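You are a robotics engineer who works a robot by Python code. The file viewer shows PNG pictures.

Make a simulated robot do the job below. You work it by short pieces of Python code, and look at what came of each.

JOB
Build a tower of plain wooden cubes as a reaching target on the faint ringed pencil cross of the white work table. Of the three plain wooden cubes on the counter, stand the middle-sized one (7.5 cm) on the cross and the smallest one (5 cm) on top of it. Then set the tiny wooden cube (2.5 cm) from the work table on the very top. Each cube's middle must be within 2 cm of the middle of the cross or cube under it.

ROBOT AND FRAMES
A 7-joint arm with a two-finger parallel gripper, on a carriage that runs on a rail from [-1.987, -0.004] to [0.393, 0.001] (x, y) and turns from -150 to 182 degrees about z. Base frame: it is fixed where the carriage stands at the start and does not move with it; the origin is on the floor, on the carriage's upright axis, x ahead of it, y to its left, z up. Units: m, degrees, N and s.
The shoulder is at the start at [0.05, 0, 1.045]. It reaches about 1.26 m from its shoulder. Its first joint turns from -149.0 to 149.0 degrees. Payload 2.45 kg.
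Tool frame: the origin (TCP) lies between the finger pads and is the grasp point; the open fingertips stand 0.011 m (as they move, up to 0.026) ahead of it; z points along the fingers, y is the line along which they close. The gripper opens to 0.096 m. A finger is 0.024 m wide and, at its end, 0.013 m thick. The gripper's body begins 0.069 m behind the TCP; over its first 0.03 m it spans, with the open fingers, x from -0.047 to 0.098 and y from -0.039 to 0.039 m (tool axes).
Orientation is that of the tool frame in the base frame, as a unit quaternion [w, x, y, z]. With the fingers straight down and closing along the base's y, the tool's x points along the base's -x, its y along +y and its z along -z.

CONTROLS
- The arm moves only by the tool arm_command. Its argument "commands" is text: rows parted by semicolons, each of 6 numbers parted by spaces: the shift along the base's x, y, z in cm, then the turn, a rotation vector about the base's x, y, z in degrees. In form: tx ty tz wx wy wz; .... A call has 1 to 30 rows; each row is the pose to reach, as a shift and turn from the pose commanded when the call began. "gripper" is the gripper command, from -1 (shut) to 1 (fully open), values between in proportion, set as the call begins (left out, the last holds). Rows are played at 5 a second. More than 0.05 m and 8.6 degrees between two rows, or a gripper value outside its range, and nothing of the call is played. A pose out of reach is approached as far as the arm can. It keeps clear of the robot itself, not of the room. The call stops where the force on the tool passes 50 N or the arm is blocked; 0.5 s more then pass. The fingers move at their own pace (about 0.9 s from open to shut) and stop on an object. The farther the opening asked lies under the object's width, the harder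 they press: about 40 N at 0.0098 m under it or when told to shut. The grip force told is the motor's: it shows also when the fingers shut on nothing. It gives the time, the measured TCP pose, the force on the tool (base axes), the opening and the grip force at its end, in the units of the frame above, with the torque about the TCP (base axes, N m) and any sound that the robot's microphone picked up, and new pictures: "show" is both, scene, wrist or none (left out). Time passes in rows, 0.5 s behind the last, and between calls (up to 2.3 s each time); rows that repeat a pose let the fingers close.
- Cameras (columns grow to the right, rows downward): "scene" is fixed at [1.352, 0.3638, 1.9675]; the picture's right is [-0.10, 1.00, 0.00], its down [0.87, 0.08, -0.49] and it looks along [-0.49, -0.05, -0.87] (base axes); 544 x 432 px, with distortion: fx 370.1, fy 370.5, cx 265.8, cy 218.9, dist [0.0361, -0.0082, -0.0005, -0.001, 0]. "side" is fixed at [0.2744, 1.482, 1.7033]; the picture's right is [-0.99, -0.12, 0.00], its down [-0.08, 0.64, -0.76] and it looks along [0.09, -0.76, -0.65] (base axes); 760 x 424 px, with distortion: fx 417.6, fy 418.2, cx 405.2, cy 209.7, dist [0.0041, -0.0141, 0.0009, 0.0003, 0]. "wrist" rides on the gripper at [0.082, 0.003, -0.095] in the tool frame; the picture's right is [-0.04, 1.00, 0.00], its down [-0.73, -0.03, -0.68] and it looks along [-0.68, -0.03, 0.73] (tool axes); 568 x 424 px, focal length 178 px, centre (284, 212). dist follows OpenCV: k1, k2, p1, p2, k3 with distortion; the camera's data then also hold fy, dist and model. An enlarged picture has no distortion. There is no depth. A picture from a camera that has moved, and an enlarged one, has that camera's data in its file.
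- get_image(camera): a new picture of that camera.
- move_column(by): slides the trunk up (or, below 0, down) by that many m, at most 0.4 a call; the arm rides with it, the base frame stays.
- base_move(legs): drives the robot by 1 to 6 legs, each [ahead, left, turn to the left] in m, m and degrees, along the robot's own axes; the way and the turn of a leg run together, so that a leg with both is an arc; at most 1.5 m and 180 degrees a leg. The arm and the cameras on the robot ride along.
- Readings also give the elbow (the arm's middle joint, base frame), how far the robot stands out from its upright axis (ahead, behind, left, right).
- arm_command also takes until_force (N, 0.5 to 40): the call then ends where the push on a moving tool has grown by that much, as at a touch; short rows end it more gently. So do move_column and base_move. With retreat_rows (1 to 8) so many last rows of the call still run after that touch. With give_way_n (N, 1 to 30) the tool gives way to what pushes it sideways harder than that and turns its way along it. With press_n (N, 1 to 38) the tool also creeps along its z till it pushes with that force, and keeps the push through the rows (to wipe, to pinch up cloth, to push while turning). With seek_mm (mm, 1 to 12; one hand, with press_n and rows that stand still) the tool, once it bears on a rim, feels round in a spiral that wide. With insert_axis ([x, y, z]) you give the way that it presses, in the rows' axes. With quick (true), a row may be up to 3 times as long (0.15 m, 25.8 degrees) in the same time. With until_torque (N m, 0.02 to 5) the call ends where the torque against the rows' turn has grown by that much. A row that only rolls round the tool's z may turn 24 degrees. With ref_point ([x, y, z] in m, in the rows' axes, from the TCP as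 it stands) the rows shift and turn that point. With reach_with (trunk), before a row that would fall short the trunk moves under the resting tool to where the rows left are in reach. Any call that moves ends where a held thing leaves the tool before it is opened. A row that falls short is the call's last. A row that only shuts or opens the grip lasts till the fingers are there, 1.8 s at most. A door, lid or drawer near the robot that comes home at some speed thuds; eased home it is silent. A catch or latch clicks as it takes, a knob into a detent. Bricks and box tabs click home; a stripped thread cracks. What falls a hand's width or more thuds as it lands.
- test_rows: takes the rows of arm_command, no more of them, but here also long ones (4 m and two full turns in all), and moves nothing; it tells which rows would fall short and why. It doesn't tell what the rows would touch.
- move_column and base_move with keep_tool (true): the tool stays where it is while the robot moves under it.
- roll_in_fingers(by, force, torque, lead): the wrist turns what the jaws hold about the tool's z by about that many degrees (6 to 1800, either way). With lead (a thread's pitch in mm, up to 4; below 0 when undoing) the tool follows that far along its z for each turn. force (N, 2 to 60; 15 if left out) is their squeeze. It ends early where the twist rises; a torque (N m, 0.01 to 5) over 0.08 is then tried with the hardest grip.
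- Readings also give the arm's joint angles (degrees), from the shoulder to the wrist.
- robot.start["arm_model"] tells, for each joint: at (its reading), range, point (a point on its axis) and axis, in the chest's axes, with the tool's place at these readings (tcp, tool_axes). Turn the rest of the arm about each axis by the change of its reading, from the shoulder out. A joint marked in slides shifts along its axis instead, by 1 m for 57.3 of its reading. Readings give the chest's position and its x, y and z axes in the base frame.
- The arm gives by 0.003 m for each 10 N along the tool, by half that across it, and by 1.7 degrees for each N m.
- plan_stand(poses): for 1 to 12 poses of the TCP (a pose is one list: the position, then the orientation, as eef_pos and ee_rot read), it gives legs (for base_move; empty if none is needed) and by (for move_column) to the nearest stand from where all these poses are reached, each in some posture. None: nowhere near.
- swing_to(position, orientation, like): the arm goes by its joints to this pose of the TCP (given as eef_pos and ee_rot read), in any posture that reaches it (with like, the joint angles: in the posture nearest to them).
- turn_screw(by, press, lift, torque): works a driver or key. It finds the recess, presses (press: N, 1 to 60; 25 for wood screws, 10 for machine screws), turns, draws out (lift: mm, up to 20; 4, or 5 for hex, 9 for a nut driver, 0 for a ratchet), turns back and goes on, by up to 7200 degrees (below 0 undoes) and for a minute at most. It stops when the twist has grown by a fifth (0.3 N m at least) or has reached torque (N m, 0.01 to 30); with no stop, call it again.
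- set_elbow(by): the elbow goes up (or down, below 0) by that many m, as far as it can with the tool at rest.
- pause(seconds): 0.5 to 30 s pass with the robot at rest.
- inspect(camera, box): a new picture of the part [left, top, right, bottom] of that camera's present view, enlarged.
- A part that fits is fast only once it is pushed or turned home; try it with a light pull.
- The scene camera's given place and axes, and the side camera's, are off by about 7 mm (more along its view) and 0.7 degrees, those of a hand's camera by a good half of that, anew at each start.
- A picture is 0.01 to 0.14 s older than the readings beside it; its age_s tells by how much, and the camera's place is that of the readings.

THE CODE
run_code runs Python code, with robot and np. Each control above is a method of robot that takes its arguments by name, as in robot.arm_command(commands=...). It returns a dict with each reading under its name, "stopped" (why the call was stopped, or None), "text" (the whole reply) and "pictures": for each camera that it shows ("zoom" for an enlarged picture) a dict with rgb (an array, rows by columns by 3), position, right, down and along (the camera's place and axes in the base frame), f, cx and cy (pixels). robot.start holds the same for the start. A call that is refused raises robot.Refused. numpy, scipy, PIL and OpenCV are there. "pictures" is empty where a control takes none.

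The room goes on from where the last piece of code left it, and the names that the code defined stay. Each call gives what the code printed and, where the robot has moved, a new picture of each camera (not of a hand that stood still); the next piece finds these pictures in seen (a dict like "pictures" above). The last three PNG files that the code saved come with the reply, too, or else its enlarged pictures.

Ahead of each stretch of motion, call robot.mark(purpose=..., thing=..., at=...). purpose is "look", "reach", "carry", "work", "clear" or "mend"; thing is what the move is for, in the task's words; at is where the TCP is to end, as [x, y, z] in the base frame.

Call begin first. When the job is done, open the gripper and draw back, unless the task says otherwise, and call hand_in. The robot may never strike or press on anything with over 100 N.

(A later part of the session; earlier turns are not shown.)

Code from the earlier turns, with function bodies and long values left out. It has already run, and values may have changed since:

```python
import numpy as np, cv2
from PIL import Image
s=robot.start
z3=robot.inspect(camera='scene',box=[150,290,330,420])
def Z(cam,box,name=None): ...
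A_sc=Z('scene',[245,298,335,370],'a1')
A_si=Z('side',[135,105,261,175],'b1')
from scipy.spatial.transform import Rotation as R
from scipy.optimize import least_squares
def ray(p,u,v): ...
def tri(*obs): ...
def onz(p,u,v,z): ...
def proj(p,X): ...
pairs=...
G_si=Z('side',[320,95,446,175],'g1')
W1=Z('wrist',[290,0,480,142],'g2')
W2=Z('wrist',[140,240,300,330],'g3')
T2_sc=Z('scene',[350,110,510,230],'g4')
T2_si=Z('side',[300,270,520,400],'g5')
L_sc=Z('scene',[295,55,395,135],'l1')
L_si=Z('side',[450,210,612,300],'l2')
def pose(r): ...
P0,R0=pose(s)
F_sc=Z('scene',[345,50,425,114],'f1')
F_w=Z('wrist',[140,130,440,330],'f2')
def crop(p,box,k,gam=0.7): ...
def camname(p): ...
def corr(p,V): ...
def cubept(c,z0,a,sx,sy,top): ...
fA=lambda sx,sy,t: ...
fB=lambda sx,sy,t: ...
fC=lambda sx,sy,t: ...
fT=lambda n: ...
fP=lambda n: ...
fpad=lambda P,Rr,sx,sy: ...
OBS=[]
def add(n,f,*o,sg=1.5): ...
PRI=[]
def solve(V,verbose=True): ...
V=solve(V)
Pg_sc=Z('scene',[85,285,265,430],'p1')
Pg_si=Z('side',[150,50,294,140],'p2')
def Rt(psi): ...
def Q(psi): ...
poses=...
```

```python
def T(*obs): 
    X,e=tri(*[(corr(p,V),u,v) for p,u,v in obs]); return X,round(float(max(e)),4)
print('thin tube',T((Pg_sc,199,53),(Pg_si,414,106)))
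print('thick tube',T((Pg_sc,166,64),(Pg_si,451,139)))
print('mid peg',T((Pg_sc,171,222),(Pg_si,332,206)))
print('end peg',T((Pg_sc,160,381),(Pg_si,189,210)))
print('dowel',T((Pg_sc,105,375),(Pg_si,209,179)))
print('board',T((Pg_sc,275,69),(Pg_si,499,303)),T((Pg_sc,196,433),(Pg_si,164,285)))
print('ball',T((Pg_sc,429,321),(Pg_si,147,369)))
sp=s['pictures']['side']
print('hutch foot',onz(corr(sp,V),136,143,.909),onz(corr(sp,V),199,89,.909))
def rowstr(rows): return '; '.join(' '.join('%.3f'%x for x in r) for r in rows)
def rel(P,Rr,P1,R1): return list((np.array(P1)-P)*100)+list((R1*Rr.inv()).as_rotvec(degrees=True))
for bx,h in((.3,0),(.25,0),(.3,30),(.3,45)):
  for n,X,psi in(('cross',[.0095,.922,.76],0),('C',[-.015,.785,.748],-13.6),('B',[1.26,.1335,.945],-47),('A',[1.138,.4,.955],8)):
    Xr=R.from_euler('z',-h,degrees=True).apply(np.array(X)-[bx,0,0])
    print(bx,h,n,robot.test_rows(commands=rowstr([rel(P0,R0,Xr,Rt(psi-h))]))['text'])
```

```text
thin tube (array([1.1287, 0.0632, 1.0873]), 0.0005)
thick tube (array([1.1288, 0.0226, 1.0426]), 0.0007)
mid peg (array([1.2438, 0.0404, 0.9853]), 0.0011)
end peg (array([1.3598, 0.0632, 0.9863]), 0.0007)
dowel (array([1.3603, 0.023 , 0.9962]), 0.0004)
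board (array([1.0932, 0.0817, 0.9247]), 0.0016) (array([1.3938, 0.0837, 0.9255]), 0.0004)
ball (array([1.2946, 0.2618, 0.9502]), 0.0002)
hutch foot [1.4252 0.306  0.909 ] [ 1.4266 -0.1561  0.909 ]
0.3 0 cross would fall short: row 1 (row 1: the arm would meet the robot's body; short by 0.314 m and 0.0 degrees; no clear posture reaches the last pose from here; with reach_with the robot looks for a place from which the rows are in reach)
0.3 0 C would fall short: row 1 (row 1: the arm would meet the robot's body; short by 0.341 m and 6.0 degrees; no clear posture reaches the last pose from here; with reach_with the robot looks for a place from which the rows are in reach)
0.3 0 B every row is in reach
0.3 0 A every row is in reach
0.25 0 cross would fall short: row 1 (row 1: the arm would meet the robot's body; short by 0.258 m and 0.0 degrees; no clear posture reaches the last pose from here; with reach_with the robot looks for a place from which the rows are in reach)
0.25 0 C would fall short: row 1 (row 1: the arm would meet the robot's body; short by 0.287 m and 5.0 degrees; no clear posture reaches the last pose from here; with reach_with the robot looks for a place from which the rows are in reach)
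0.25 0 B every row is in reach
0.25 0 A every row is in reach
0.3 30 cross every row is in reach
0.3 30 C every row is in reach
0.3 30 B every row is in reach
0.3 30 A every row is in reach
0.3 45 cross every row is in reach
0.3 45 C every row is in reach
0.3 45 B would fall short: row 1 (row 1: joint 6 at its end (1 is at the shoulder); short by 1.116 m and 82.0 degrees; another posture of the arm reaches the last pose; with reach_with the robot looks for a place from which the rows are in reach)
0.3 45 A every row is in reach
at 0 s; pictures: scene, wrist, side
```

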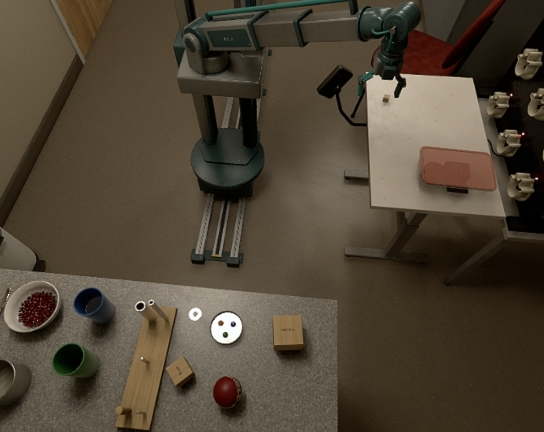

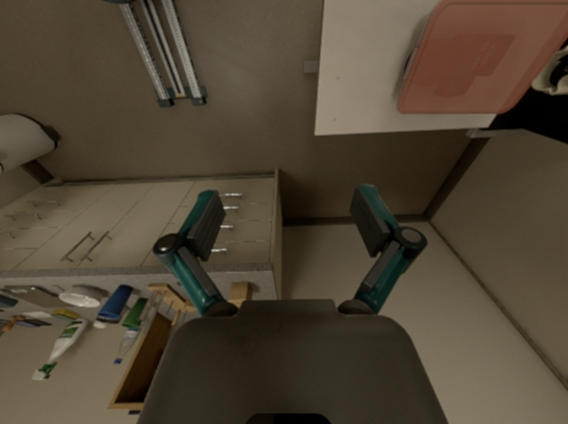

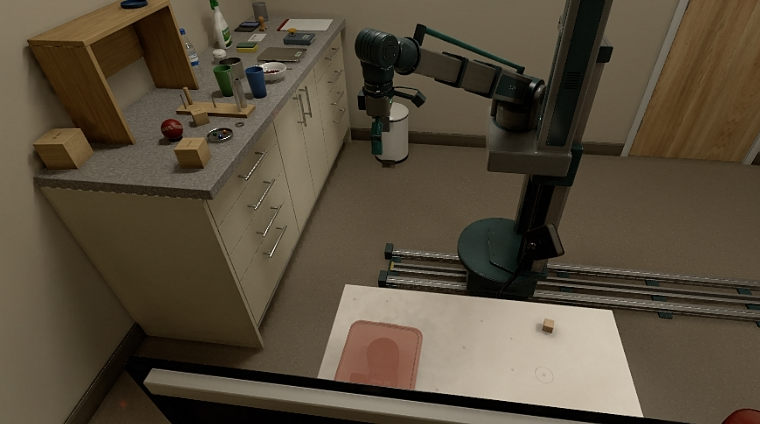

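```python
from scipy.spatial.transform import Slerp
last=None
def show(r):
    global last
    last=r
    print({k:r.get(k) for k in('stopped','time','eef_pos','ee_rot','force','moment','finger_gap','grip_force','joint angles','robot x, y, heading','chest position')})
    extra=[l for l in r['text'].split('\n') if l.split(':')[0] not in s]
    if extra: print(extra)
    return r
def path(P,Rr,wps,R1,vmax=.047,acc=.012,rad=.06,rot=(0,1),v_end=0):
    pts=[np.array(P,float)]+[np.array(w,float) for w in wps]
    D=[pts[0]]
    for i in range(1,len(pts)-1):
        a,b,c=pts[i-1:i+2];l1=np.linalg.norm(b-a);l2=np.linalg.norm(c-b)
        r1=min(rad,l1*.5);r2=min(rad,l2*.5)
        p=b+(a-b)/l1*r1;q=b+(c-b)/l2*r2
        D+=[(1-t)**2*p+2*t*(1-t)*b+t*t*q for t in np.linspace(0,1,20)]
    D.append(pts[-1]);D=np.array(D)
    L=np.r_[0,np.cumsum(np.linalg.norm(np.diff(D,axis=0),axis=1))]
    rv=(R1*Rr.inv()).as_rotvec(degrees=True)
    for n in range(2,200):
        i=np.arange(n);v=np.minimum(vmax,np.minimum(acc*(i+1),v_end+acc*(n-i)))
        if v.sum()<L[-1]: continue
        u=np.cumsum(v)/v.sum()
        w=np.clip((u-rot[0])/(rot[1]-rot[0]),0,1);w=w*w*(3-2*w)
        if np.diff(np.r_[0,w]).max()*np.linalg.norm(rv)<8: break
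    X=np.array([np.interp(u*L[-1],L,D[:,k]) for k in range(3)]).T
    return [list((x-P)*100)+list(rv*k) for x,k in zip(X,w)]
def go(wps,R1,gripper=None,kw={},**pk):
    P,Rr=pose(last);rows=path(P,Rr,wps,R1,**pk)
    assert len(rows)<=30,len(rows)
    t=robot.test_rows(commands=rowstr(rows))['text'];print(len(rows),'rows',t)
    assert 'every row' in t
    a=dict(commands=rowstr(rows),**kw)
    if gripper is not None:a['gripper']=gripper
    return show(robot.arm_command(**a))
preA=[1.138,.400,1.025]
robot.mark(purpose='reach',thing='middle-sized wooden cube (7.5 cm)',at=preA)
show(robot.base_move(legs=[[0.3,0,0]]))
assert not last['stopped']
go([[1.125,.407,1.075],preA],Rt(8.1),rot=(.1,.9))
rA=last
wA=Z('wrist',[170,90,400,262],'w1')
A2_si=Z('side',[125,95,269,175],'w2')
A2_sc=Z('scene',[235,290,355,386],'w3')
```

```text
{'stopped': None, 'time': 2.4, 'eef_pos': [0.7433, 0.613, 1.176], 'ee_rot': [0.001, 0.0, 1.0, 0.003], 'force': [0.9, -0.2, 0.3], 'moment': [0.02, -0.01, -0.04], 'finger_gap': 0.0959, 'grip_force': 0.0, 'joint angles': [-56.7, 115.5, 9.7, 10.3, 0.0, -115.2, 56.7], 'robot x, y, heading': [0.294, 0.0028, 0.3], 'chest position': [0.2913, -0.0001, 1.0443]}
14 rows every row is in reach
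{'stopped': None, 'time': 5.6, 'eef_pos': [1.1389, 0.4007, 1.0279], 'ee_rot': [0.0, -0.068, 0.998, 0.001], 'force': [0.0, -0.5, 0.1], 'moment': [0.03, 0.01, 0.01], 'finger_gap': 0.0959, 'grip_force': 0.2, 'joint angles': [-26.6, 102.5, 12.7, 13.3, 0.1, -102.5, 18.8], 'robot x, y, heading': [0.2945, 0.0029, 0.3], 'chest position': [0.2915, 0.0015, 1.0456]}
["joints allow a turn about the tool's z of: [150.0, -190.0]"]
at 6 s; pictures: scene, wrist, side, w1.png, w2.png, w3.png
```

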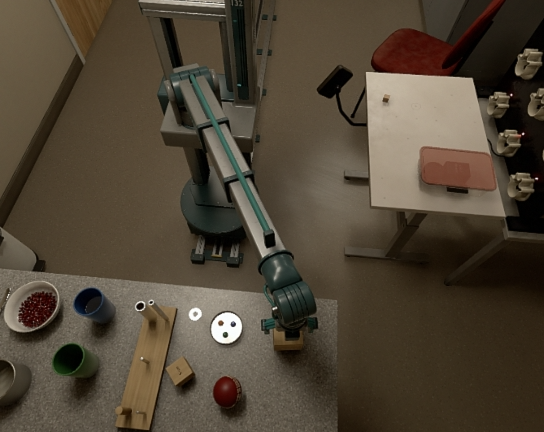

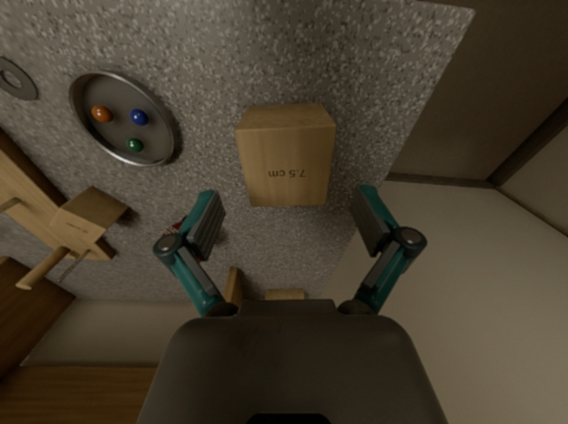

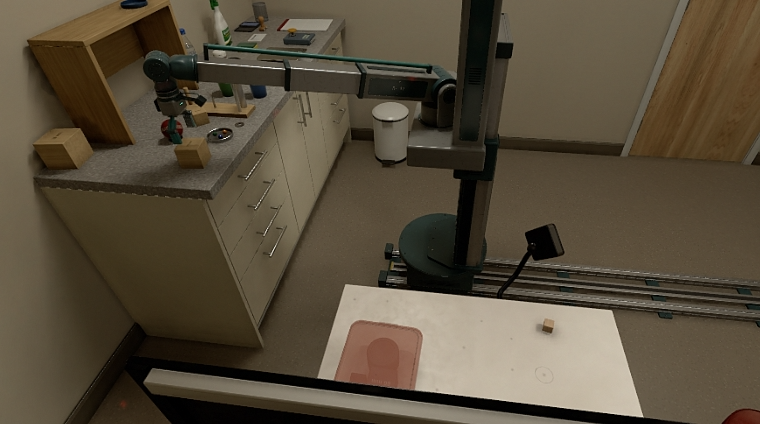

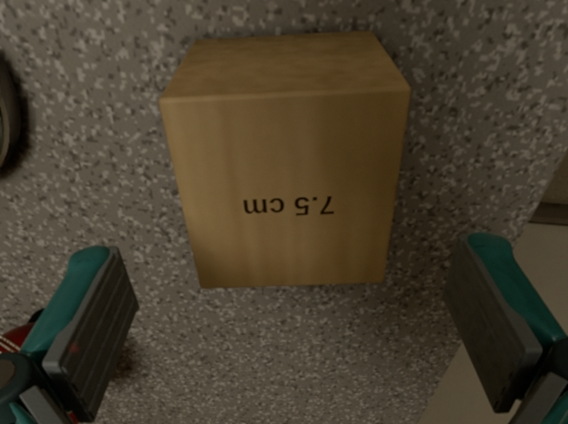

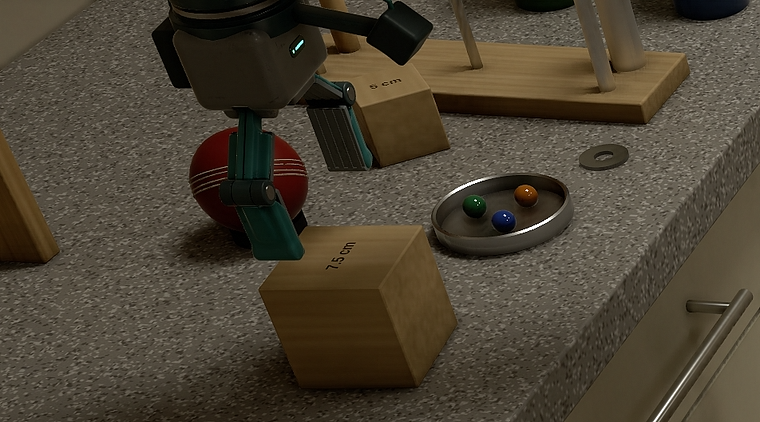

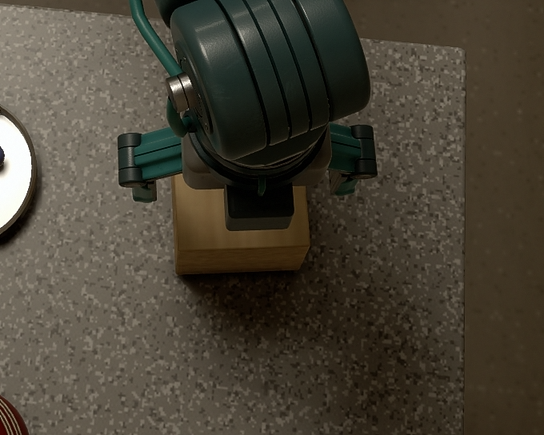

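```python
PA,RA=pose(rA)
print(wA['position'],rA['pictures'].keys(),seen['wrist']['position'], PA+RA.apply([.082,.003,-.095]))
ob=[('A--',fA(-1,-1,1),160,98),('A-+',fA(-1,1,1),410,90),('A++',fA(1,1,1),384,282),('A+-',fA(1,-1,1),200,288),('A--b',fA(-1,-1,0),194,41),('A-+b',fA(-1,1,0),372,32)]
for n,f,u,v in ob:
    print(n,proj(corr(wA,V),f(V)),(u,v)); add(n,f,(wA,u,v),sg=2)
print(proj(corr(A2_si,V),fpad(PA,RA,1,-1)(V)),proj(corr(A2_si,V),fpad(PA,RA,-1,-1)(V)))
add('pad',fpad(PA,RA,1,-1),(A2_si,367,169),sg=2);add('pad',fpad(PA,RA,-1,-1),(A2_si,330,170),sg=2)
w=seen['wrist']
for n,u,v in(('orange',101,114),('blue',139,117),('green',135,145)):
    print(n,proj(corr(w,V),V[n]),(u,v)); add(n,fP(n),(w,u,v),sg=1.5)
V=solve(V);print(np.degrees([V[k][2] for k in 'ABC']))
```

```text
[1.0581 0.3923 1.1227] dict_keys([]) [1.0581 0.3923 1.1227] [1.0573 0.3924 1.1229]
A-- [153.8713 102.9608] (160, 98)
A-+ [403.6973  90.0968] (410, 90)
A++ [378.2731 282.7302] (384, 282)
A+- [197.7803 289.6006] (200, 288)
A--b [190.9582  42.551 ] (194, 41)
A-+b [366.945  32.757] (372, 32)
[368.52   169.9089] [331.8538 170.2548]
orange [102.4564 115.4961] (101, 114)
blue [138.7036 118.7637] (139, 117)
green [134.9259 146.0163] (135, 145)
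scene [ 0.0025  0.005  -0.004  -0.0029 -0.0036 -0.0042] +- [0.0021 0.002  0.0017 0.0016 0.002  0.001 ]
side [-0.0026  0.0027 -0.0006 -0.0025 -0.0091  0.0006] +- [0.0021 0.0022 0.0023 0.0018 0.0017 0.0013]
wrist [-0.0013 -0.0019  0.0011  0.0039 -0.0011  0.001 ] +- [0.0005 0.0008 0.001  0.0016 0.0018 0.0022]
zc [0.9096] +- [0.0012]
zt [0.7185] +- [0.0018]
A [1.1366 0.4011 0.1391] +- [0.0006 0.0005 0.0038]
B [1.2584 0.1352 0.747 ] +- [0.0008 0.0009 0.0073]
C [-0.0154  0.7845 -0.2374] +- [0.0015 0.0014 0.0167]
cross [0.0094 0.9214] +- [0.0015 0.0014]
x1 [0.0829 0.8288] +- [0.0013 0.0013]
x2 [0.0861 0.9178] +- [0.0013 0.0014]
x3 [0.5257 0.7542] +- [0.0009 0.0011]
x4 [0.4307 0.7487] +- [0.0009 0.0011]
green [1.1531 0.2327 0.9219] +- [0.0011 0.0013 0.0017]
blue [1.1229 0.2501 0.9222] +- [0.001  0.0013 0.0017]
orange [1.1231 0.2148 0.9224] +- [0.001  0.0013 0.0017]
washer [1.1032 0.1375 0.9121] +- [0.0012 0.0015 0.0018]
ball [0.0186 0.5537 0.8001] +- [0.0024 0.0024 0.003 ]
pad [0.0116 0.0101] +- [0.0003 0.001 ]
  res A++b side [0.3073 2.7808]
  res B++b side [-0.2553  2.5832]
cost 19.56442545761996 174
[  7.968   42.8013 -13.6013]
at 6 s; pictures: none, as the robot has not moved
```

```python
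gA=[float(V['A'][0]),float(V['A'][1]),0.963]
robot.mark(purpose='reach',thing='middle-sized wooden cube (7.5 cm)',at=gA)
go([gA],Rt(8.0),acc=.008)
assert not last['stopped'] and np.linalg.norm(last['force'])<4
show(robot.arm_command(commands='0 0 0 0 0 0',gripper=0.25))
rgA=last
wg=Z('wrist',[134,100,434,324],'w1')
A3_si=Z('side',[125,95,269,175],'w2')
```

```text
5 rows every row is in reach
{'stopped': None, 'time': 7.2, 'eef_pos': [1.1366, 0.4012, 0.9595], 'ee_rot': [0.0, -0.073, 0.997, 0.001], 'force': [0.0, 0.1, 0.2], 'moment': [0.03, -0.04, 0.0], 'finger_gap': 0.0959, 'grip_force': 0.1, 'joint angles': [-26.7, 98.4, 12.3, 12.9, 0.1, -98.4, 18.4], 'robot x, y, heading': [0.2945, 0.0029, 0.3], 'chest position': [0.2914, 0.0015, 1.0456]}
["joints allow a turn about the tool's z of: [150.0, -190.0]"]
{'stopped': None, 'time': 8.2, 'eef_pos': [1.1367, 0.4013, 0.9596], 'ee_rot': [0.001, -0.072, 0.997, -0.004], 'force': [-0.1, -0.7, 0.0], 'moment': [-0.06, -0.02, 0.0], 'finger_gap': 0.0752, 'grip_force': 40.2, 'joint angles': [-26.8, 98.4, 12.3, 12.9, -0.4, -98.6, 18.4], 'robot x, y, heading': [0.2945, 0.0029, 0.3], 'chest position': [0.2914, 0.0014, 1.0456]}
['mean force: [0.23, -0.25, 0.22]', "joints allow a turn about the tool's z of: [150.0, -190.0]"]
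at 8 s; pictures: scene, wrist, side, w1.png, w2.png
```

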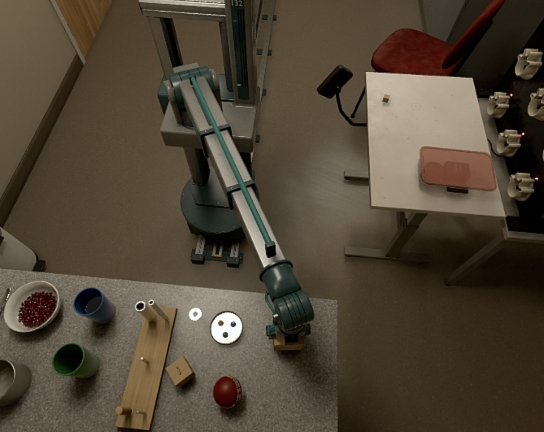

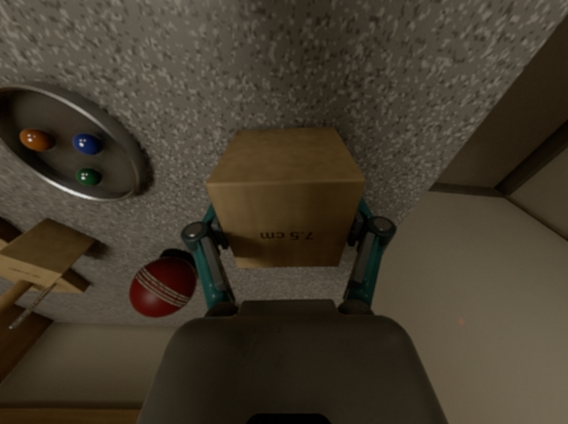

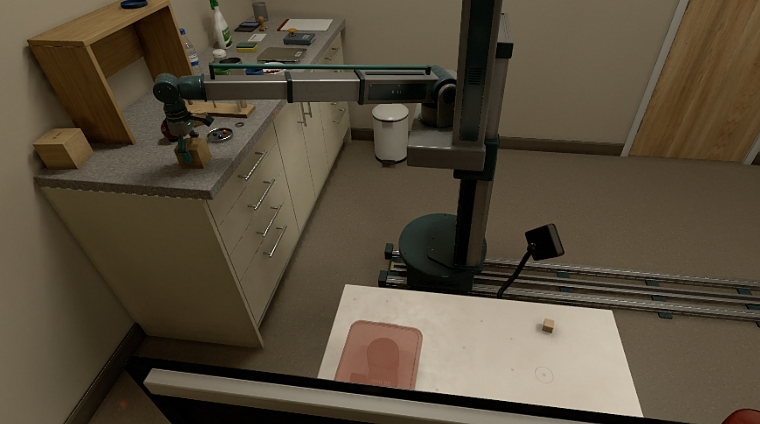

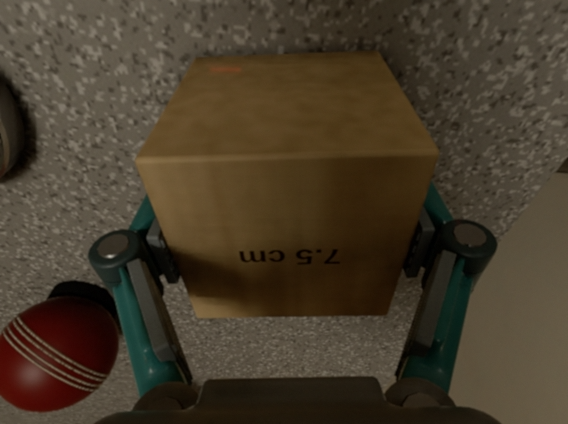

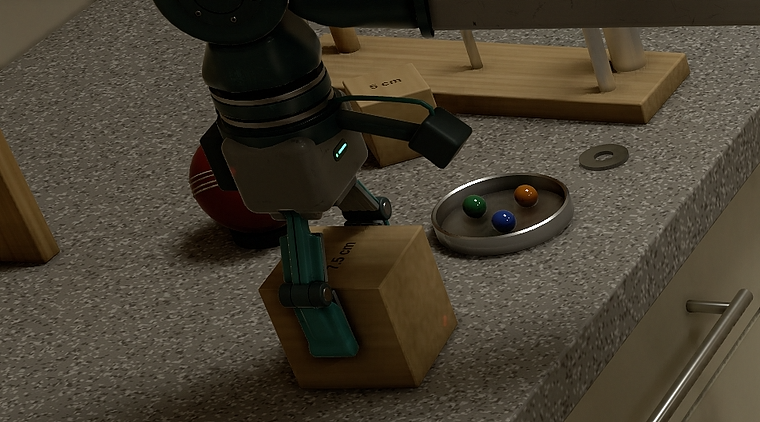

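```python
hA=rgA['eef_pos'][2]-V['zc'][0]
cx,cy=map(float,V['cross']);zt=float(V['zt'][0])
robot.mark(purpose='carry',thing='middle-sized wooden cube (7.5 cm)',at=[cx,cy,float(zt+hA)])
show(robot.move_column(by=0.11))
assert not last['stopped'] and last['finger_gap']>.07
show(robot.base_move(legs=[[0,0,40]]))
assert not last['stopped'] and last['finger_gap']>.07
go([[cx+.02,cy,0.93],[cx,cy,zt+hA+.025]],Rt(0),rot=(0,.85),rad=.09,acc=.01)
r1=last
w1=Z('wrist',[134,60,434,284],'w1')
s1=Z('side',[460,310,640,410],'w2')
c1=Z('scene',[365,55,465,135],'w3')
```

```text
{'stopped': None, 'time': 10.1, 'eef_pos': [1.1369, 0.4014, 1.0686], 'ee_rot': [0.001, -0.072, 0.997, -0.004], 'force': [-0.6, -0.3, -2.4], 'moment': [0.0, 0.04, -0.03], 'finger_gap': 0.0752, 'grip_force': 39.7, 'joint angles': [-26.8, 98.3, 12.3, 12.9, -0.4, -98.5, 18.4], 'robot x, y, heading': [0.2945, 0.0029, 0.3], 'chest position': [0.2927, 0.0013, 1.1553]}
{'stopped': None, 'time': 12.4, 'eef_pos': [0.7049, 0.84, 1.0695], 'ee_rot': [0.0, -0.396, 0.918, 0.001], 'force': [0.6, -0.2, -2.3], 'moment': [0.02, 0.02, 0.01], 'finger_gap': 0.0752, 'grip_force': 40.0, 'joint angles': [-26.7, 98.4, 12.3, 12.9, 0.0, -98.4, 18.4], 'robot x, y, heading': [0.287, -0.0005, 38.4], 'chest position': [0.2922, 0.0013, 1.1551]}
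22 rows every row is in reach
{'stopped': None, 'time': 17.2, 'eef_pos': [0.0088, 0.919, 0.7914], 'ee_rot': [0.0, -0.003, 1.0, 0.0], 'force': [0.3, 0.2, -2.0], 'moment': [0.02, -0.01, 0.02], 'finger_gap': 0.0752, 'grip_force': 40.0, 'joint angles': [-71.6, 81.2, 14.0, 14.4, -0.1, -81.1, 109.7], 'robot x, y, heading': [0.2869, -0.0005, 38.4], 'chest position': [0.2915, 0.0005, 1.1543]}
["joints allow a turn about the tool's z of: [60.0, -280.0]"]
at 17 s; pictures: scene, wrist, side, w1.png, w2.png, w3.png
```

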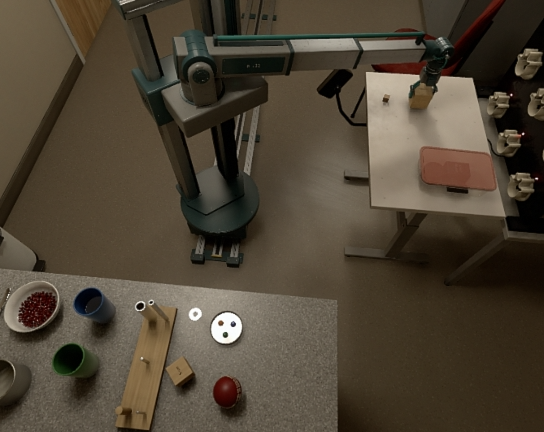

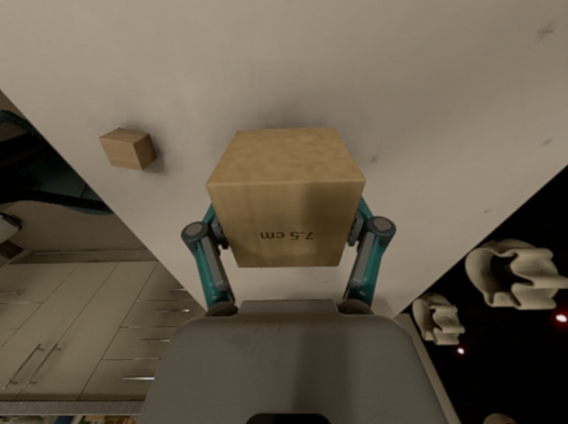

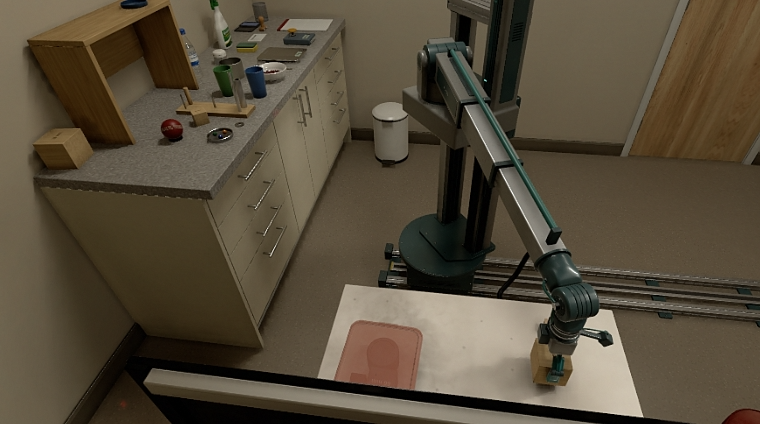

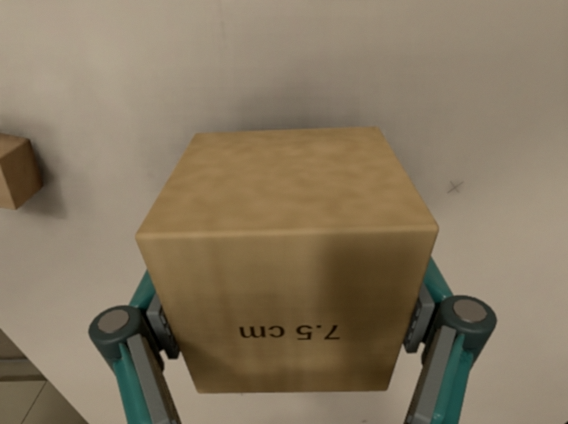

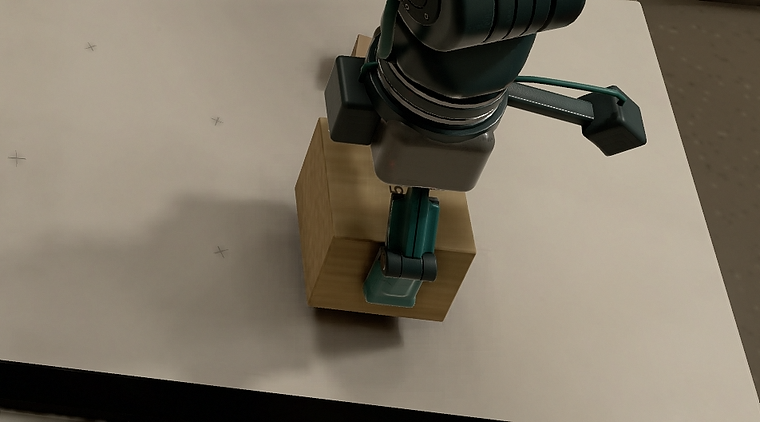

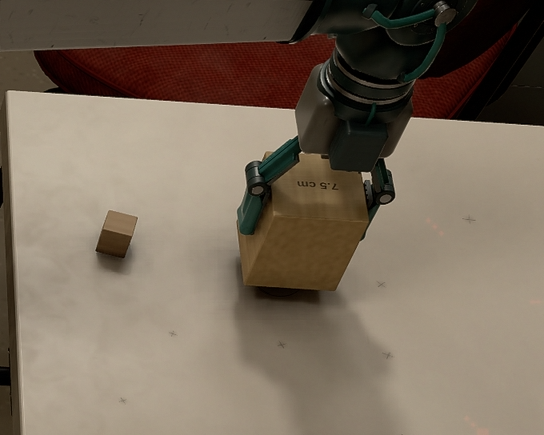

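```python
def fitcube(a,x0,obs,z0=None):
    def res(x):
        r=[]
        for p,k,u,v in obs: r+=list(proj(corr(p,V),cubept(x[:3],x[3] if z0 is None else z0,a,*k))-[u,v])
        return r+[(x[3]-x0[3])*1e-3]
    o=least_squares(res,x0,x_scale=.01)
    print('xy',o.x[:2],'yaw',round(np.degrees(o.x[2]),1),'bottom',round(o.x[3] if z0 is None else z0,4),'maxres',np.abs(o.fun).max().round(1));return o.x
xa=fitcube(.075,[cx,cy,0,.74],[(s1,(1,1,1),334,237),(s1,(-1,1,1),476,253),(s1,(1,1,0),308,306),(s1,(-1,1,0),442,321),(s1,(1,-1,1),320,117),(s1,(1,-1,0),295,188),
 (c1,(1,1,0),336,290),(c1,(1,-1,0),244,285),(c1,(1,-1,1),271,217),(c1,(1,1,1),368,222)])
print('cross',cx,cy,zt,'tcp',r1['eef_pos'])
wc=Z('wrist',[70,100,190,190],'w1')
for k in((-1,-1,1),(-1,1,1),(1,1,1),(1,-1,1),(-1,-1,0),(-1,1,0),(1,1,0)): print(k,proj(corr(wc,V),fC(*k)(V)))
```

```text
xy [0.0065 0.9195] yaw 0.1 bottom 0.7391 maxres 3.1
cross 0.009432726796417008 0.921358928478818 0.7185122167102788 tcp [0.0088, 0.919, 0.7914]
(-1, -1, 1) [127.002  168.3943]
(-1, 1, 1) [289.9707 198.1302]
(1, 1, 1) [337.806 325.801]
(1, -1, 1) [192.9906 301.9657]
(-1, -1, 0) [228.4201 120.8222]
(-1, 1, 0) [370.8712 148.2059]
(1, 1, 0) [406.346  267.4099]
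at 17 s; pictures: w1.png
```

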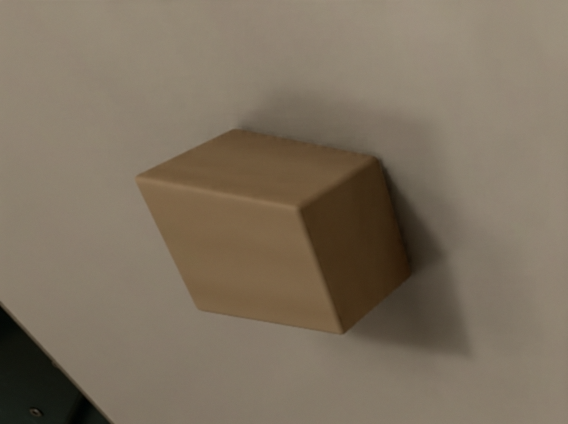

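```python
for k,(u,v) in zip(((-1,-1,1),(-1,1,1),(1,1,1),(1,-1,1),(-1,-1,0),(-1,1,0),(1,1,0)),((135,177),(299,207),(343,334),(198,309),(235,129),(378,157),(412,274))): add('Cw',fC(*k),(wc,u,v),sg=4)
dx,dy=(cx-xa[0])*100,(cy-xa[1])*100
show(robot.arm_command(commands=rowstr([[dx*min(1,-z),dy*min(1,-z),z,0,0,0] for z in(-.5,-1,-1.4,-1.7,-1.9,-2.1,-2.3,-2.5,-2.7,-2.9)]),until_force=2.5))
r2=last
s1=Z('side',[460,310,640,410],'w2')
c1=Z('scene',[365,55,465,135],'w3')
```

```text
{'stopped': "stopped in row 9: the force on the tool changed by as much as was asked; the commanded pose now lies on the row's line, as far along as the tool got", 'time': 19.6, 'eef_pos': [0.012, 0.9219, 0.7713], 'ee_rot': [0.0, -0.003, 1.0, 0.0], 'force': [-0.9, 0.0, -2.5], 'moment': [0.01, -0.04, 0.02], 'finger_gap': 0.0752, 'grip_force': 39.8, 'joint angles': [-71.3, 80.0, 14.1, 14.5, -0.1, -79.9, 109.5], 'robot x, y, heading': [0.2869, -0.0005, 38.4], 'chest position': [0.2915, 0.0004, 1.1542]}
["joints allow a turn about the tool's z of: [60.0, -280.0]", "stopped in row 9: the force on the tool changed by as much as was asked; the commanded pose now lies on the row's line, as far along as the tool got"]
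at 20 s; pictures: scene, wrist, side, w2.png, w3.png
```

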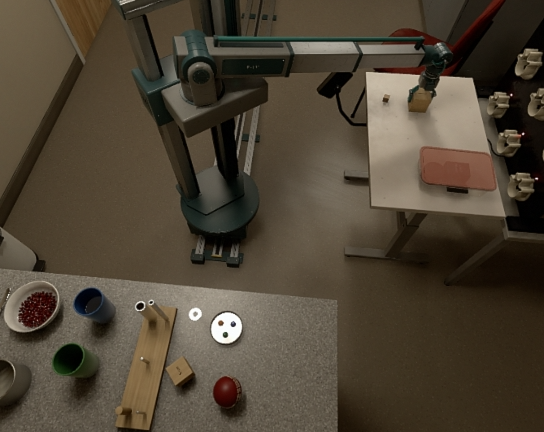

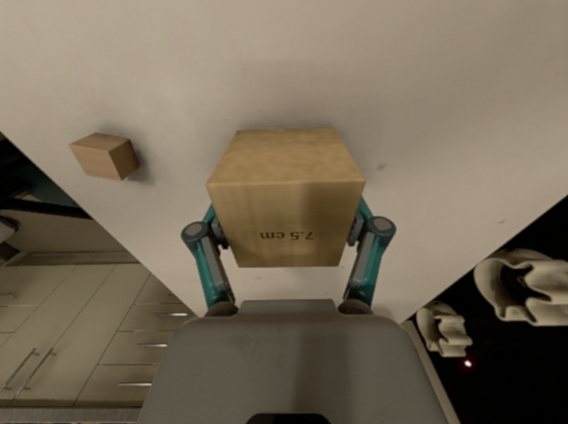

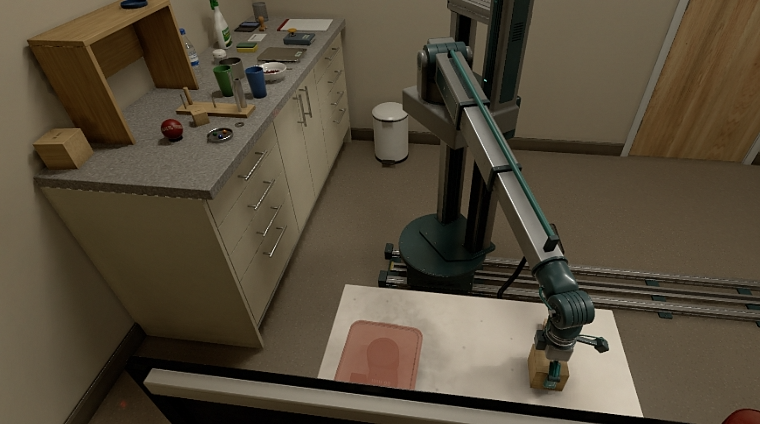

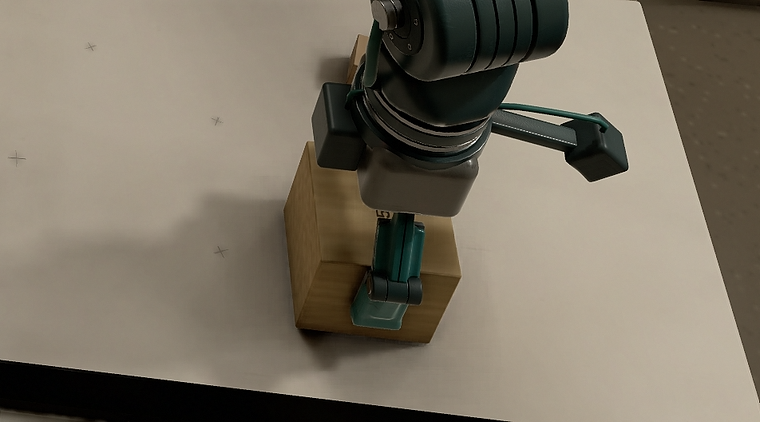

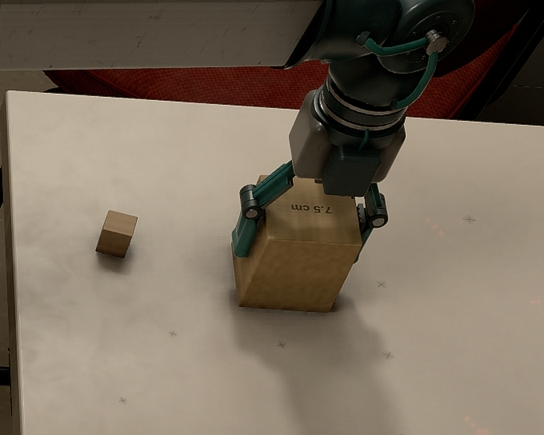

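```python
xa=fitcube(.075,[cx,cy,0,.74],[(s1,(1,1,1),321,261),(s1,(-1,1,1),461,277),(s1,(1,1,0),296,328),(s1,(-1,1,0),429,343),(s1,(1,-1,1),307,142),(s1,(1,-1,0),284,211),
 (c1,(1,1,0),331,311),(c1,(1,-1,0),239,306),(c1,(1,-1,1),266,240),(c1,(1,1,1),362,245)])
print(zt,r2['eef_pos'][2]-hA)
Image.fromarray(crop(c1,[210,220,390,340],4)).save('c1.png')
Image.fromarray(crop(s1,[260,240,480,380],4)).save('c2.png')
```

```text
xy [0.0096 0.9224] yaw 0.2 bottom 0.7182 maxres 3.2
0.7185122167102788 0.7213194954557683
at 20 s; pictures: c1.png, c2.png
```

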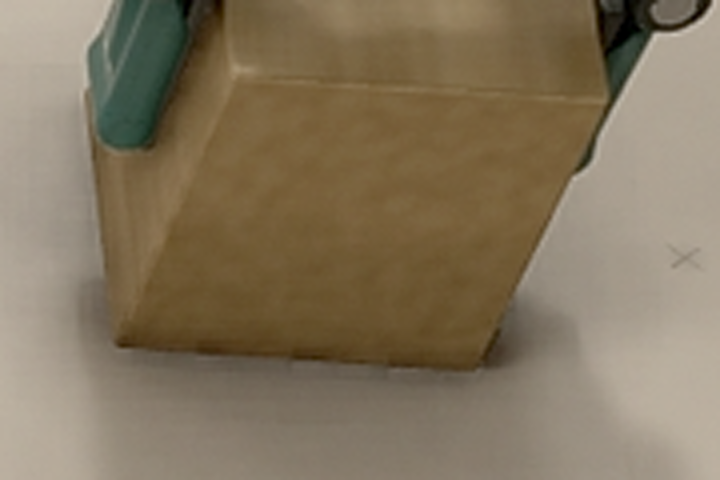

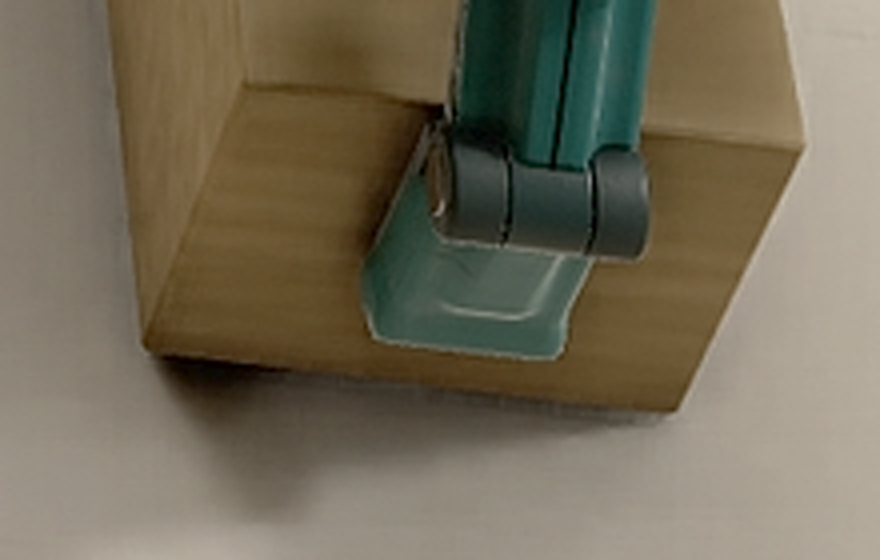

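```python
P,Rr=pose(last)
mid=[0.22,0.80,0.96]
robot.mark(purpose='clear',thing='middle-sized wooden cube (7.5 cm)',at=mid)
rows=[[0]*6]+path(P,Rr,[[P[0],P[1],0.90],mid],Rt(-5),rot=(.4,1),rad=.06,v_end=.02)
print(robot.test_rows(commands=rowstr(rows))['text'])
show(robot.arm_command(commands=rowstr(rows),gripper=1))
assert not last['stopped']
bx,by=map(float,V['B'][:2]);psB=np.degrees(V['B'][2])-90
preB=[bx,by,1.005]
robot.mark(purpose='reach',thing='smallest wooden cube (5 cm)',at=preB)
go([[bx-.02,by+.015,1.07],preB],Rt(psB),gripper=0.6,rot=(0,.8),vmax=.049,acc=.014)
rB=last
wB=Z('wrist',[170,90,400,262],'w1')
s1=Z('side',[135,40,315,140],'w2')
s2=Z('side',[460,310,640,410],'w3')
```

```text
every row is in reach
{'stopped': None, 'time': 22.7, 'eef_pos': [0.2208, 0.8024, 0.9568], 'ee_rot': [-0.001, 0.047, 0.999, -0.002], 'force': [-0.8, 0.2, 0.0], 'moment': [0.05, -0.02, -0.04], 'finger_gap': 0.0961, 'grip_force': 0.0, 'joint angles': [-59.7, 91.3, 8.9, 9.3, 0.2, -91.5, 103.5], 'robot x, y, heading': [0.2869, -0.0005, 38.4], 'chest position': [0.2915, 0.0003, 1.1543]}
["joints allow a turn about the tool's z of: [60.0, -270.0]"]
29 rows every row is in reach
{'stopped': None, 'time': 29.0, 'eef_pos': [1.2576, 0.1347, 1.0063], 'ee_rot': [0.0, 0.398, 0.917, 0.003], 'force': [0.5, -0.8, 0.1], 'moment': [0.01, -0.01, -0.01], 'finger_gap': 0.0767, 'grip_force': 0.1, 'joint angles': [32.2, 94.2, 13.4, 13.7, 0.1, -93.9, 53.3], 'robot x, y, heading': [0.2869, -0.0005, 38.4], 'chest position': [0.2916, 0.0003, 1.1543]}
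["joints allow a turn about the tool's z of: [110.0, -220.0]"]
at 29 s; pictures: scene, wrist, side, w1.png, w2.png, w3.png
```

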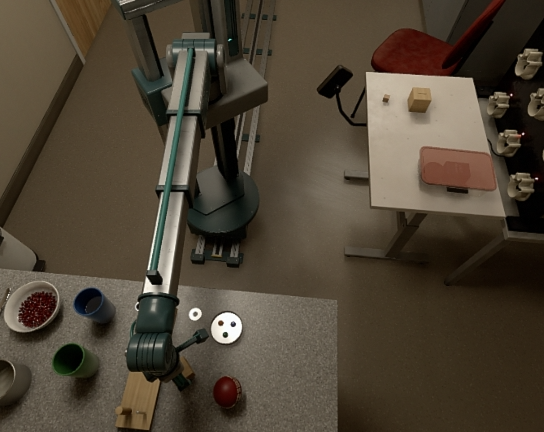

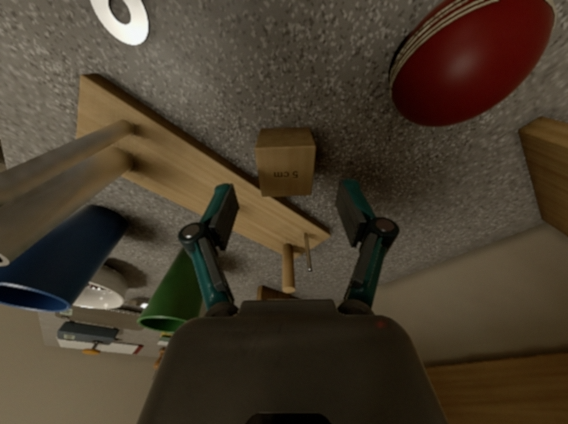

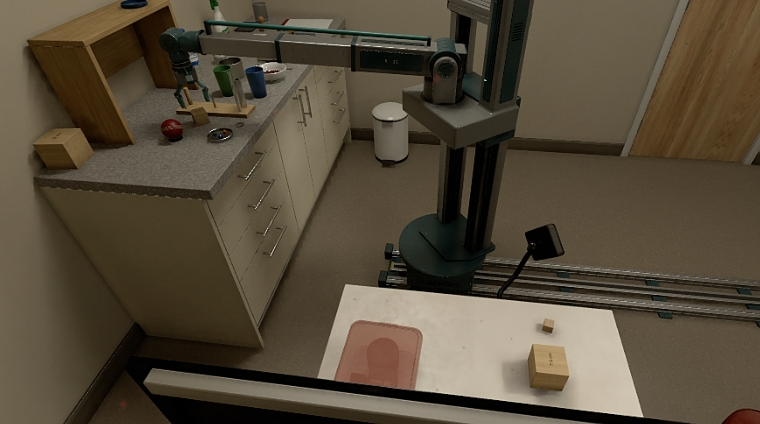

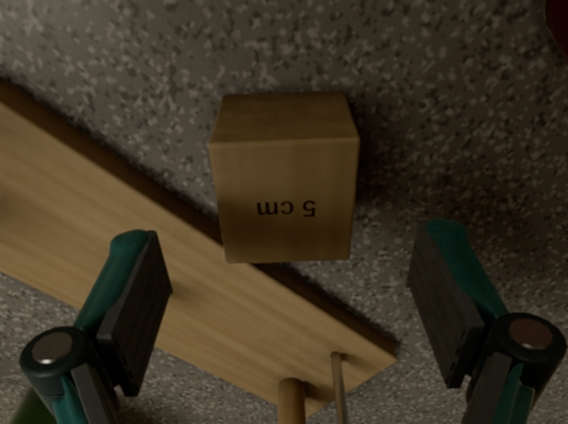

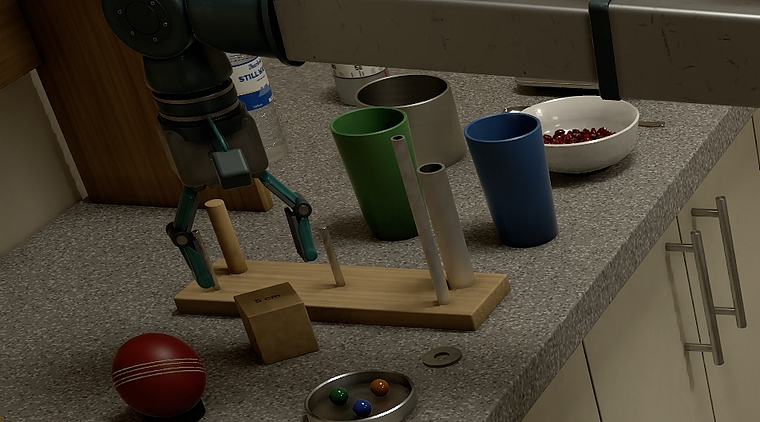

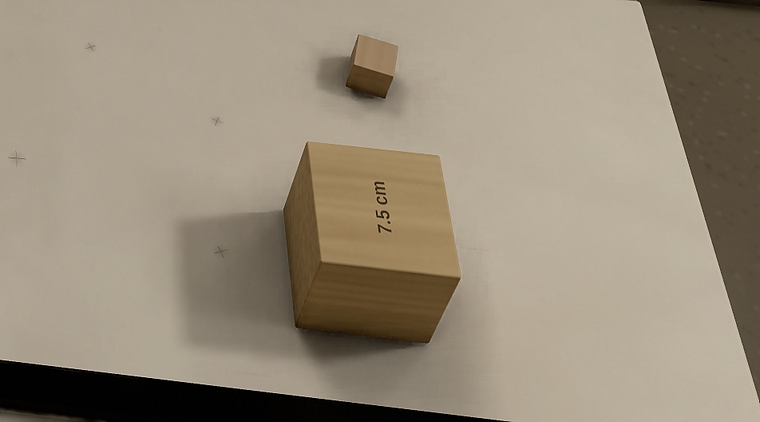

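```python
xb=fitcube(.05,[bx,by,np.radians(psB),.91],[(wB,(-1,-1,1),209,143),(wB,(-1,1,1),360,138),(wB,(1,1,1),349,259),(wB,(1,-1,1),226,262),(wB,(-1,-1,0),224,95),(wB,(-1,1,0),345,91)])
print(bx,by,psB)
assert np.hypot(xb[0]-bx,xb[1]-by)<.006
gB=[float((xb[0]+bx)/2),float((xb[1]+by)/2),0.949]
robot.mark(purpose='reach',thing='smallest wooden cube (5 cm)',at=gB)
go([gB],Rt(psB),acc=.007)
assert not last['stopped'] and np.linalg.norm(last['force'])<3
show(robot.arm_command(commands='0 0 0 0 0 0',gripper=-0.2))
rgB=last
wg=Z('wrist',[134,100,434,324],'w1')
s1=Z('side',[135,40,315,140],'w2')
```

```text
xy [1.2595 0.1353] yaw -47.8 bottom 0.9093 maxres 1.4
1.2584138003715524 0.13515952224078548 -47.19865879186191
5 rows every row is in reach
{'stopped': None, 'time': 30.5, 'eef_pos': [1.2582, 0.1332, 0.9494], 'ee_rot': [0.0, 0.403, 0.915, -0.004], 'force': [-0.4, 0.5, 0.1], 'moment': [-0.02, 0.02, -0.03], 'finger_gap': 0.0767, 'grip_force': 0.0, 'joint angles': [32.1, 90.7, 13.5, 13.7, -0.4, -90.9, 53.9], 'robot x, y, heading': [0.2869, -0.0005, 38.4], 'chest position': [0.2915, 0.0003, 1.1543]}
["joints allow a turn about the tool's z of: [110.0, -220.0]"]
{'stopped': None, 'time': 31.5, 'eef_pos': [1.2577, 0.1332, 0.9494], 'ee_rot': [0.0, 0.403, 0.915, -0.004], 'force': [-0.4, -0.2, 0.1], 'moment': [0.0, 0.0, 0.01], 'finger_gap': 0.05, 'grip_force': 39.5, 'joint angles': [32.1, 90.7, 13.4, 13.7, -0.4, -90.9, 53.9], 'robot x, y, heading': [0.2869, -0.0005, 38.4], 'chest position': [0.2915, 0.0003, 1.1543]}
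['mean force: [-0.24, -0.24, 0.01]', "joints allow a turn about the tool's z of: [110.0, -220.0]"]
at 32 s; pictures: scene, wrist, side, w1.png, w2.png
```

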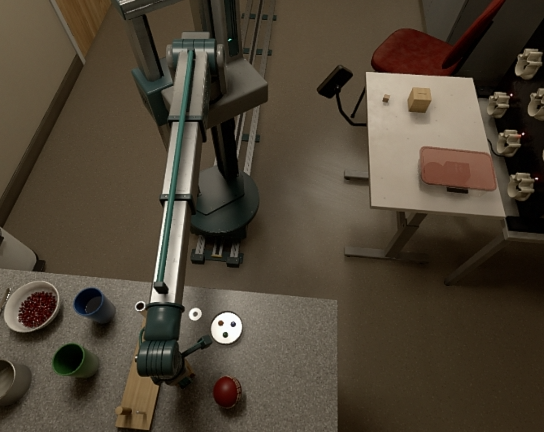

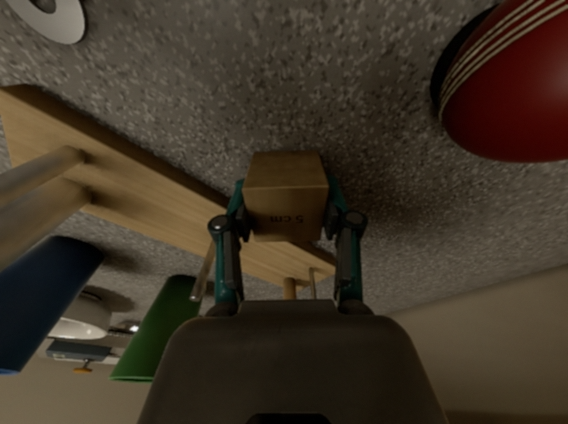

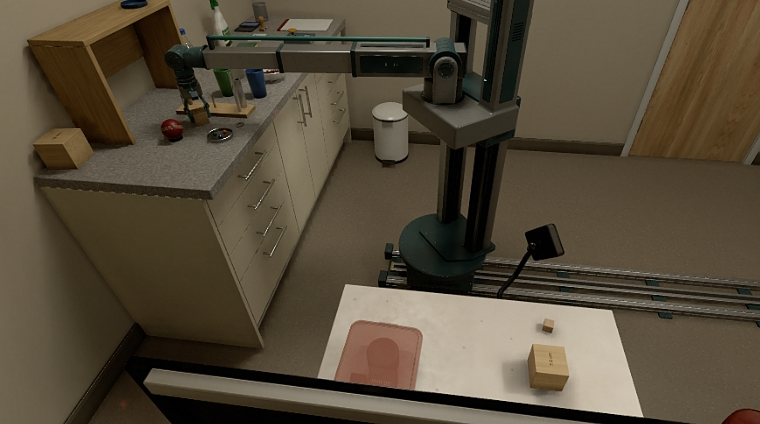

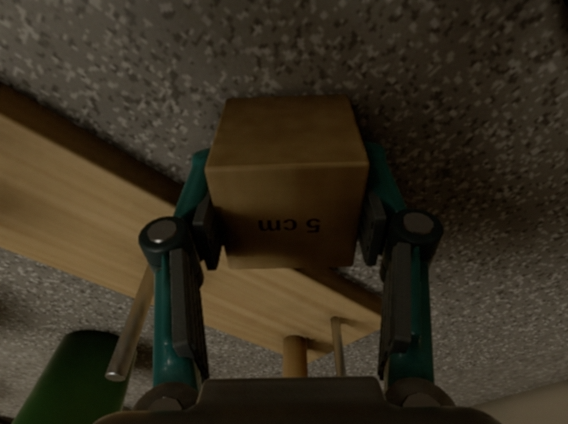

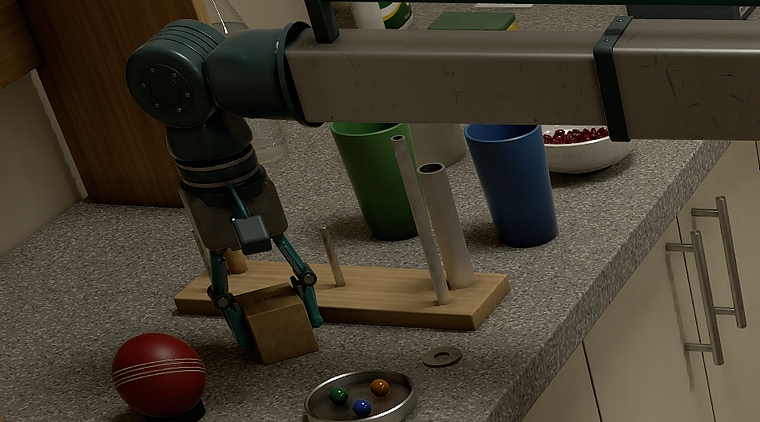

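```python
xb=fitcube(.05,[bx,by,np.radians(psB),.91],[(wg,(-1,-1,1),204,168),(wg,(-1,1,1),369,163),(wg,(1,1,1),352,265),(wg,(1,-1,1),228,268),(wg,(-1,-1,0),226,99),(wg,(-1,1,0),348,96)])
P,Rr=pose(rgB);offB=Rr.inv().apply(np.r_[xb[:2],xb[3]+.025]-P);print('offB',offB)
hB=P[2]-V['zc'][0]
ztr=r2['eef_pos'][2]-hA-.0005
tB=np.r_[np.array([.011,.922])-Rt(0).apply(offB)[:2]*.5,ztr+.075+hB]
print(tB)
robot.mark(purpose='carry',thing='smallest wooden cube (5 cm)',at=[float(x) for x in tB])
go([[P[0],P[1]+.003,1.06],[1.02,.31,1.06]],Rt(-42),rot=(.4,1),rad=.06,acc=.01,v_end=.02)
assert not last['stopped'] and last['finger_gap']>.045
go([[tB[0]+.02,tB[1]-.01,.94],tB+[0,0,.022]],Rt(0),rot=(0,.85),vmax=.049,acc=.014)
r3=last
w1=Z('wrist',[134,60,434,284],'w1')
s1=Z('side',[460,310,640,410],'w2')
c1=Z('scene',[365,50,465,130],'w3')
```

```text
xy [1.2588 0.1351] yaw -47.9 bottom 0.9083 maxres 1.8
offB [0.0007 0.0022 0.0161]
[0.0114 0.9209 0.8356]
11 rows every row is in reach
{'stopped': None, 'time': 34.2, 'eef_pos': [1.0226, 0.3109, 1.0613], 'ee_rot': [-0.001, 0.358, 0.934, 0.002], 'force': [-0.5, 0.3, 0.0], 'moment': [0.04, 0.02, -0.02], 'finger_gap': 0.05, 'grip_force': 40.0, 'joint angles': [16.5, 99.4, 8.4, 8.6, 0.1, -99.3, 64.0], 'robot x, y, heading': [0.2869, -0.0005, 38.4], 'chest position': [0.2916, 0.0002, 1.1543]}
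["joints allow a turn about the tool's z of: [100.0, -230.0]"]
28 rows every row is in reach
{'stopped': None, 'time': 40.4, 'eef_pos': [0.0103, 0.9207, 0.8573], 'ee_rot': [0.002, 0.0, 1.0, 0.003], 'force': [0.0, 0.4, -0.6], 'moment': [-0.01, -0.03, -0.03], 'finger_gap': 0.05, 'grip_force': 39.3, 'joint angles': [-71.5, 85.1, 13.9, 14.1, -0.4, -84.9, 110.0], 'robot x, y, heading': [0.2869, -0.0005, 38.4], 'chest position': [0.2915, 0.0003, 1.1543]}
["joints allow a turn about the tool's z of: [60.0, -280.0]"]
at 40 s; pictures: scene, wrist, side, w1.png, w2.png, w3.png
```

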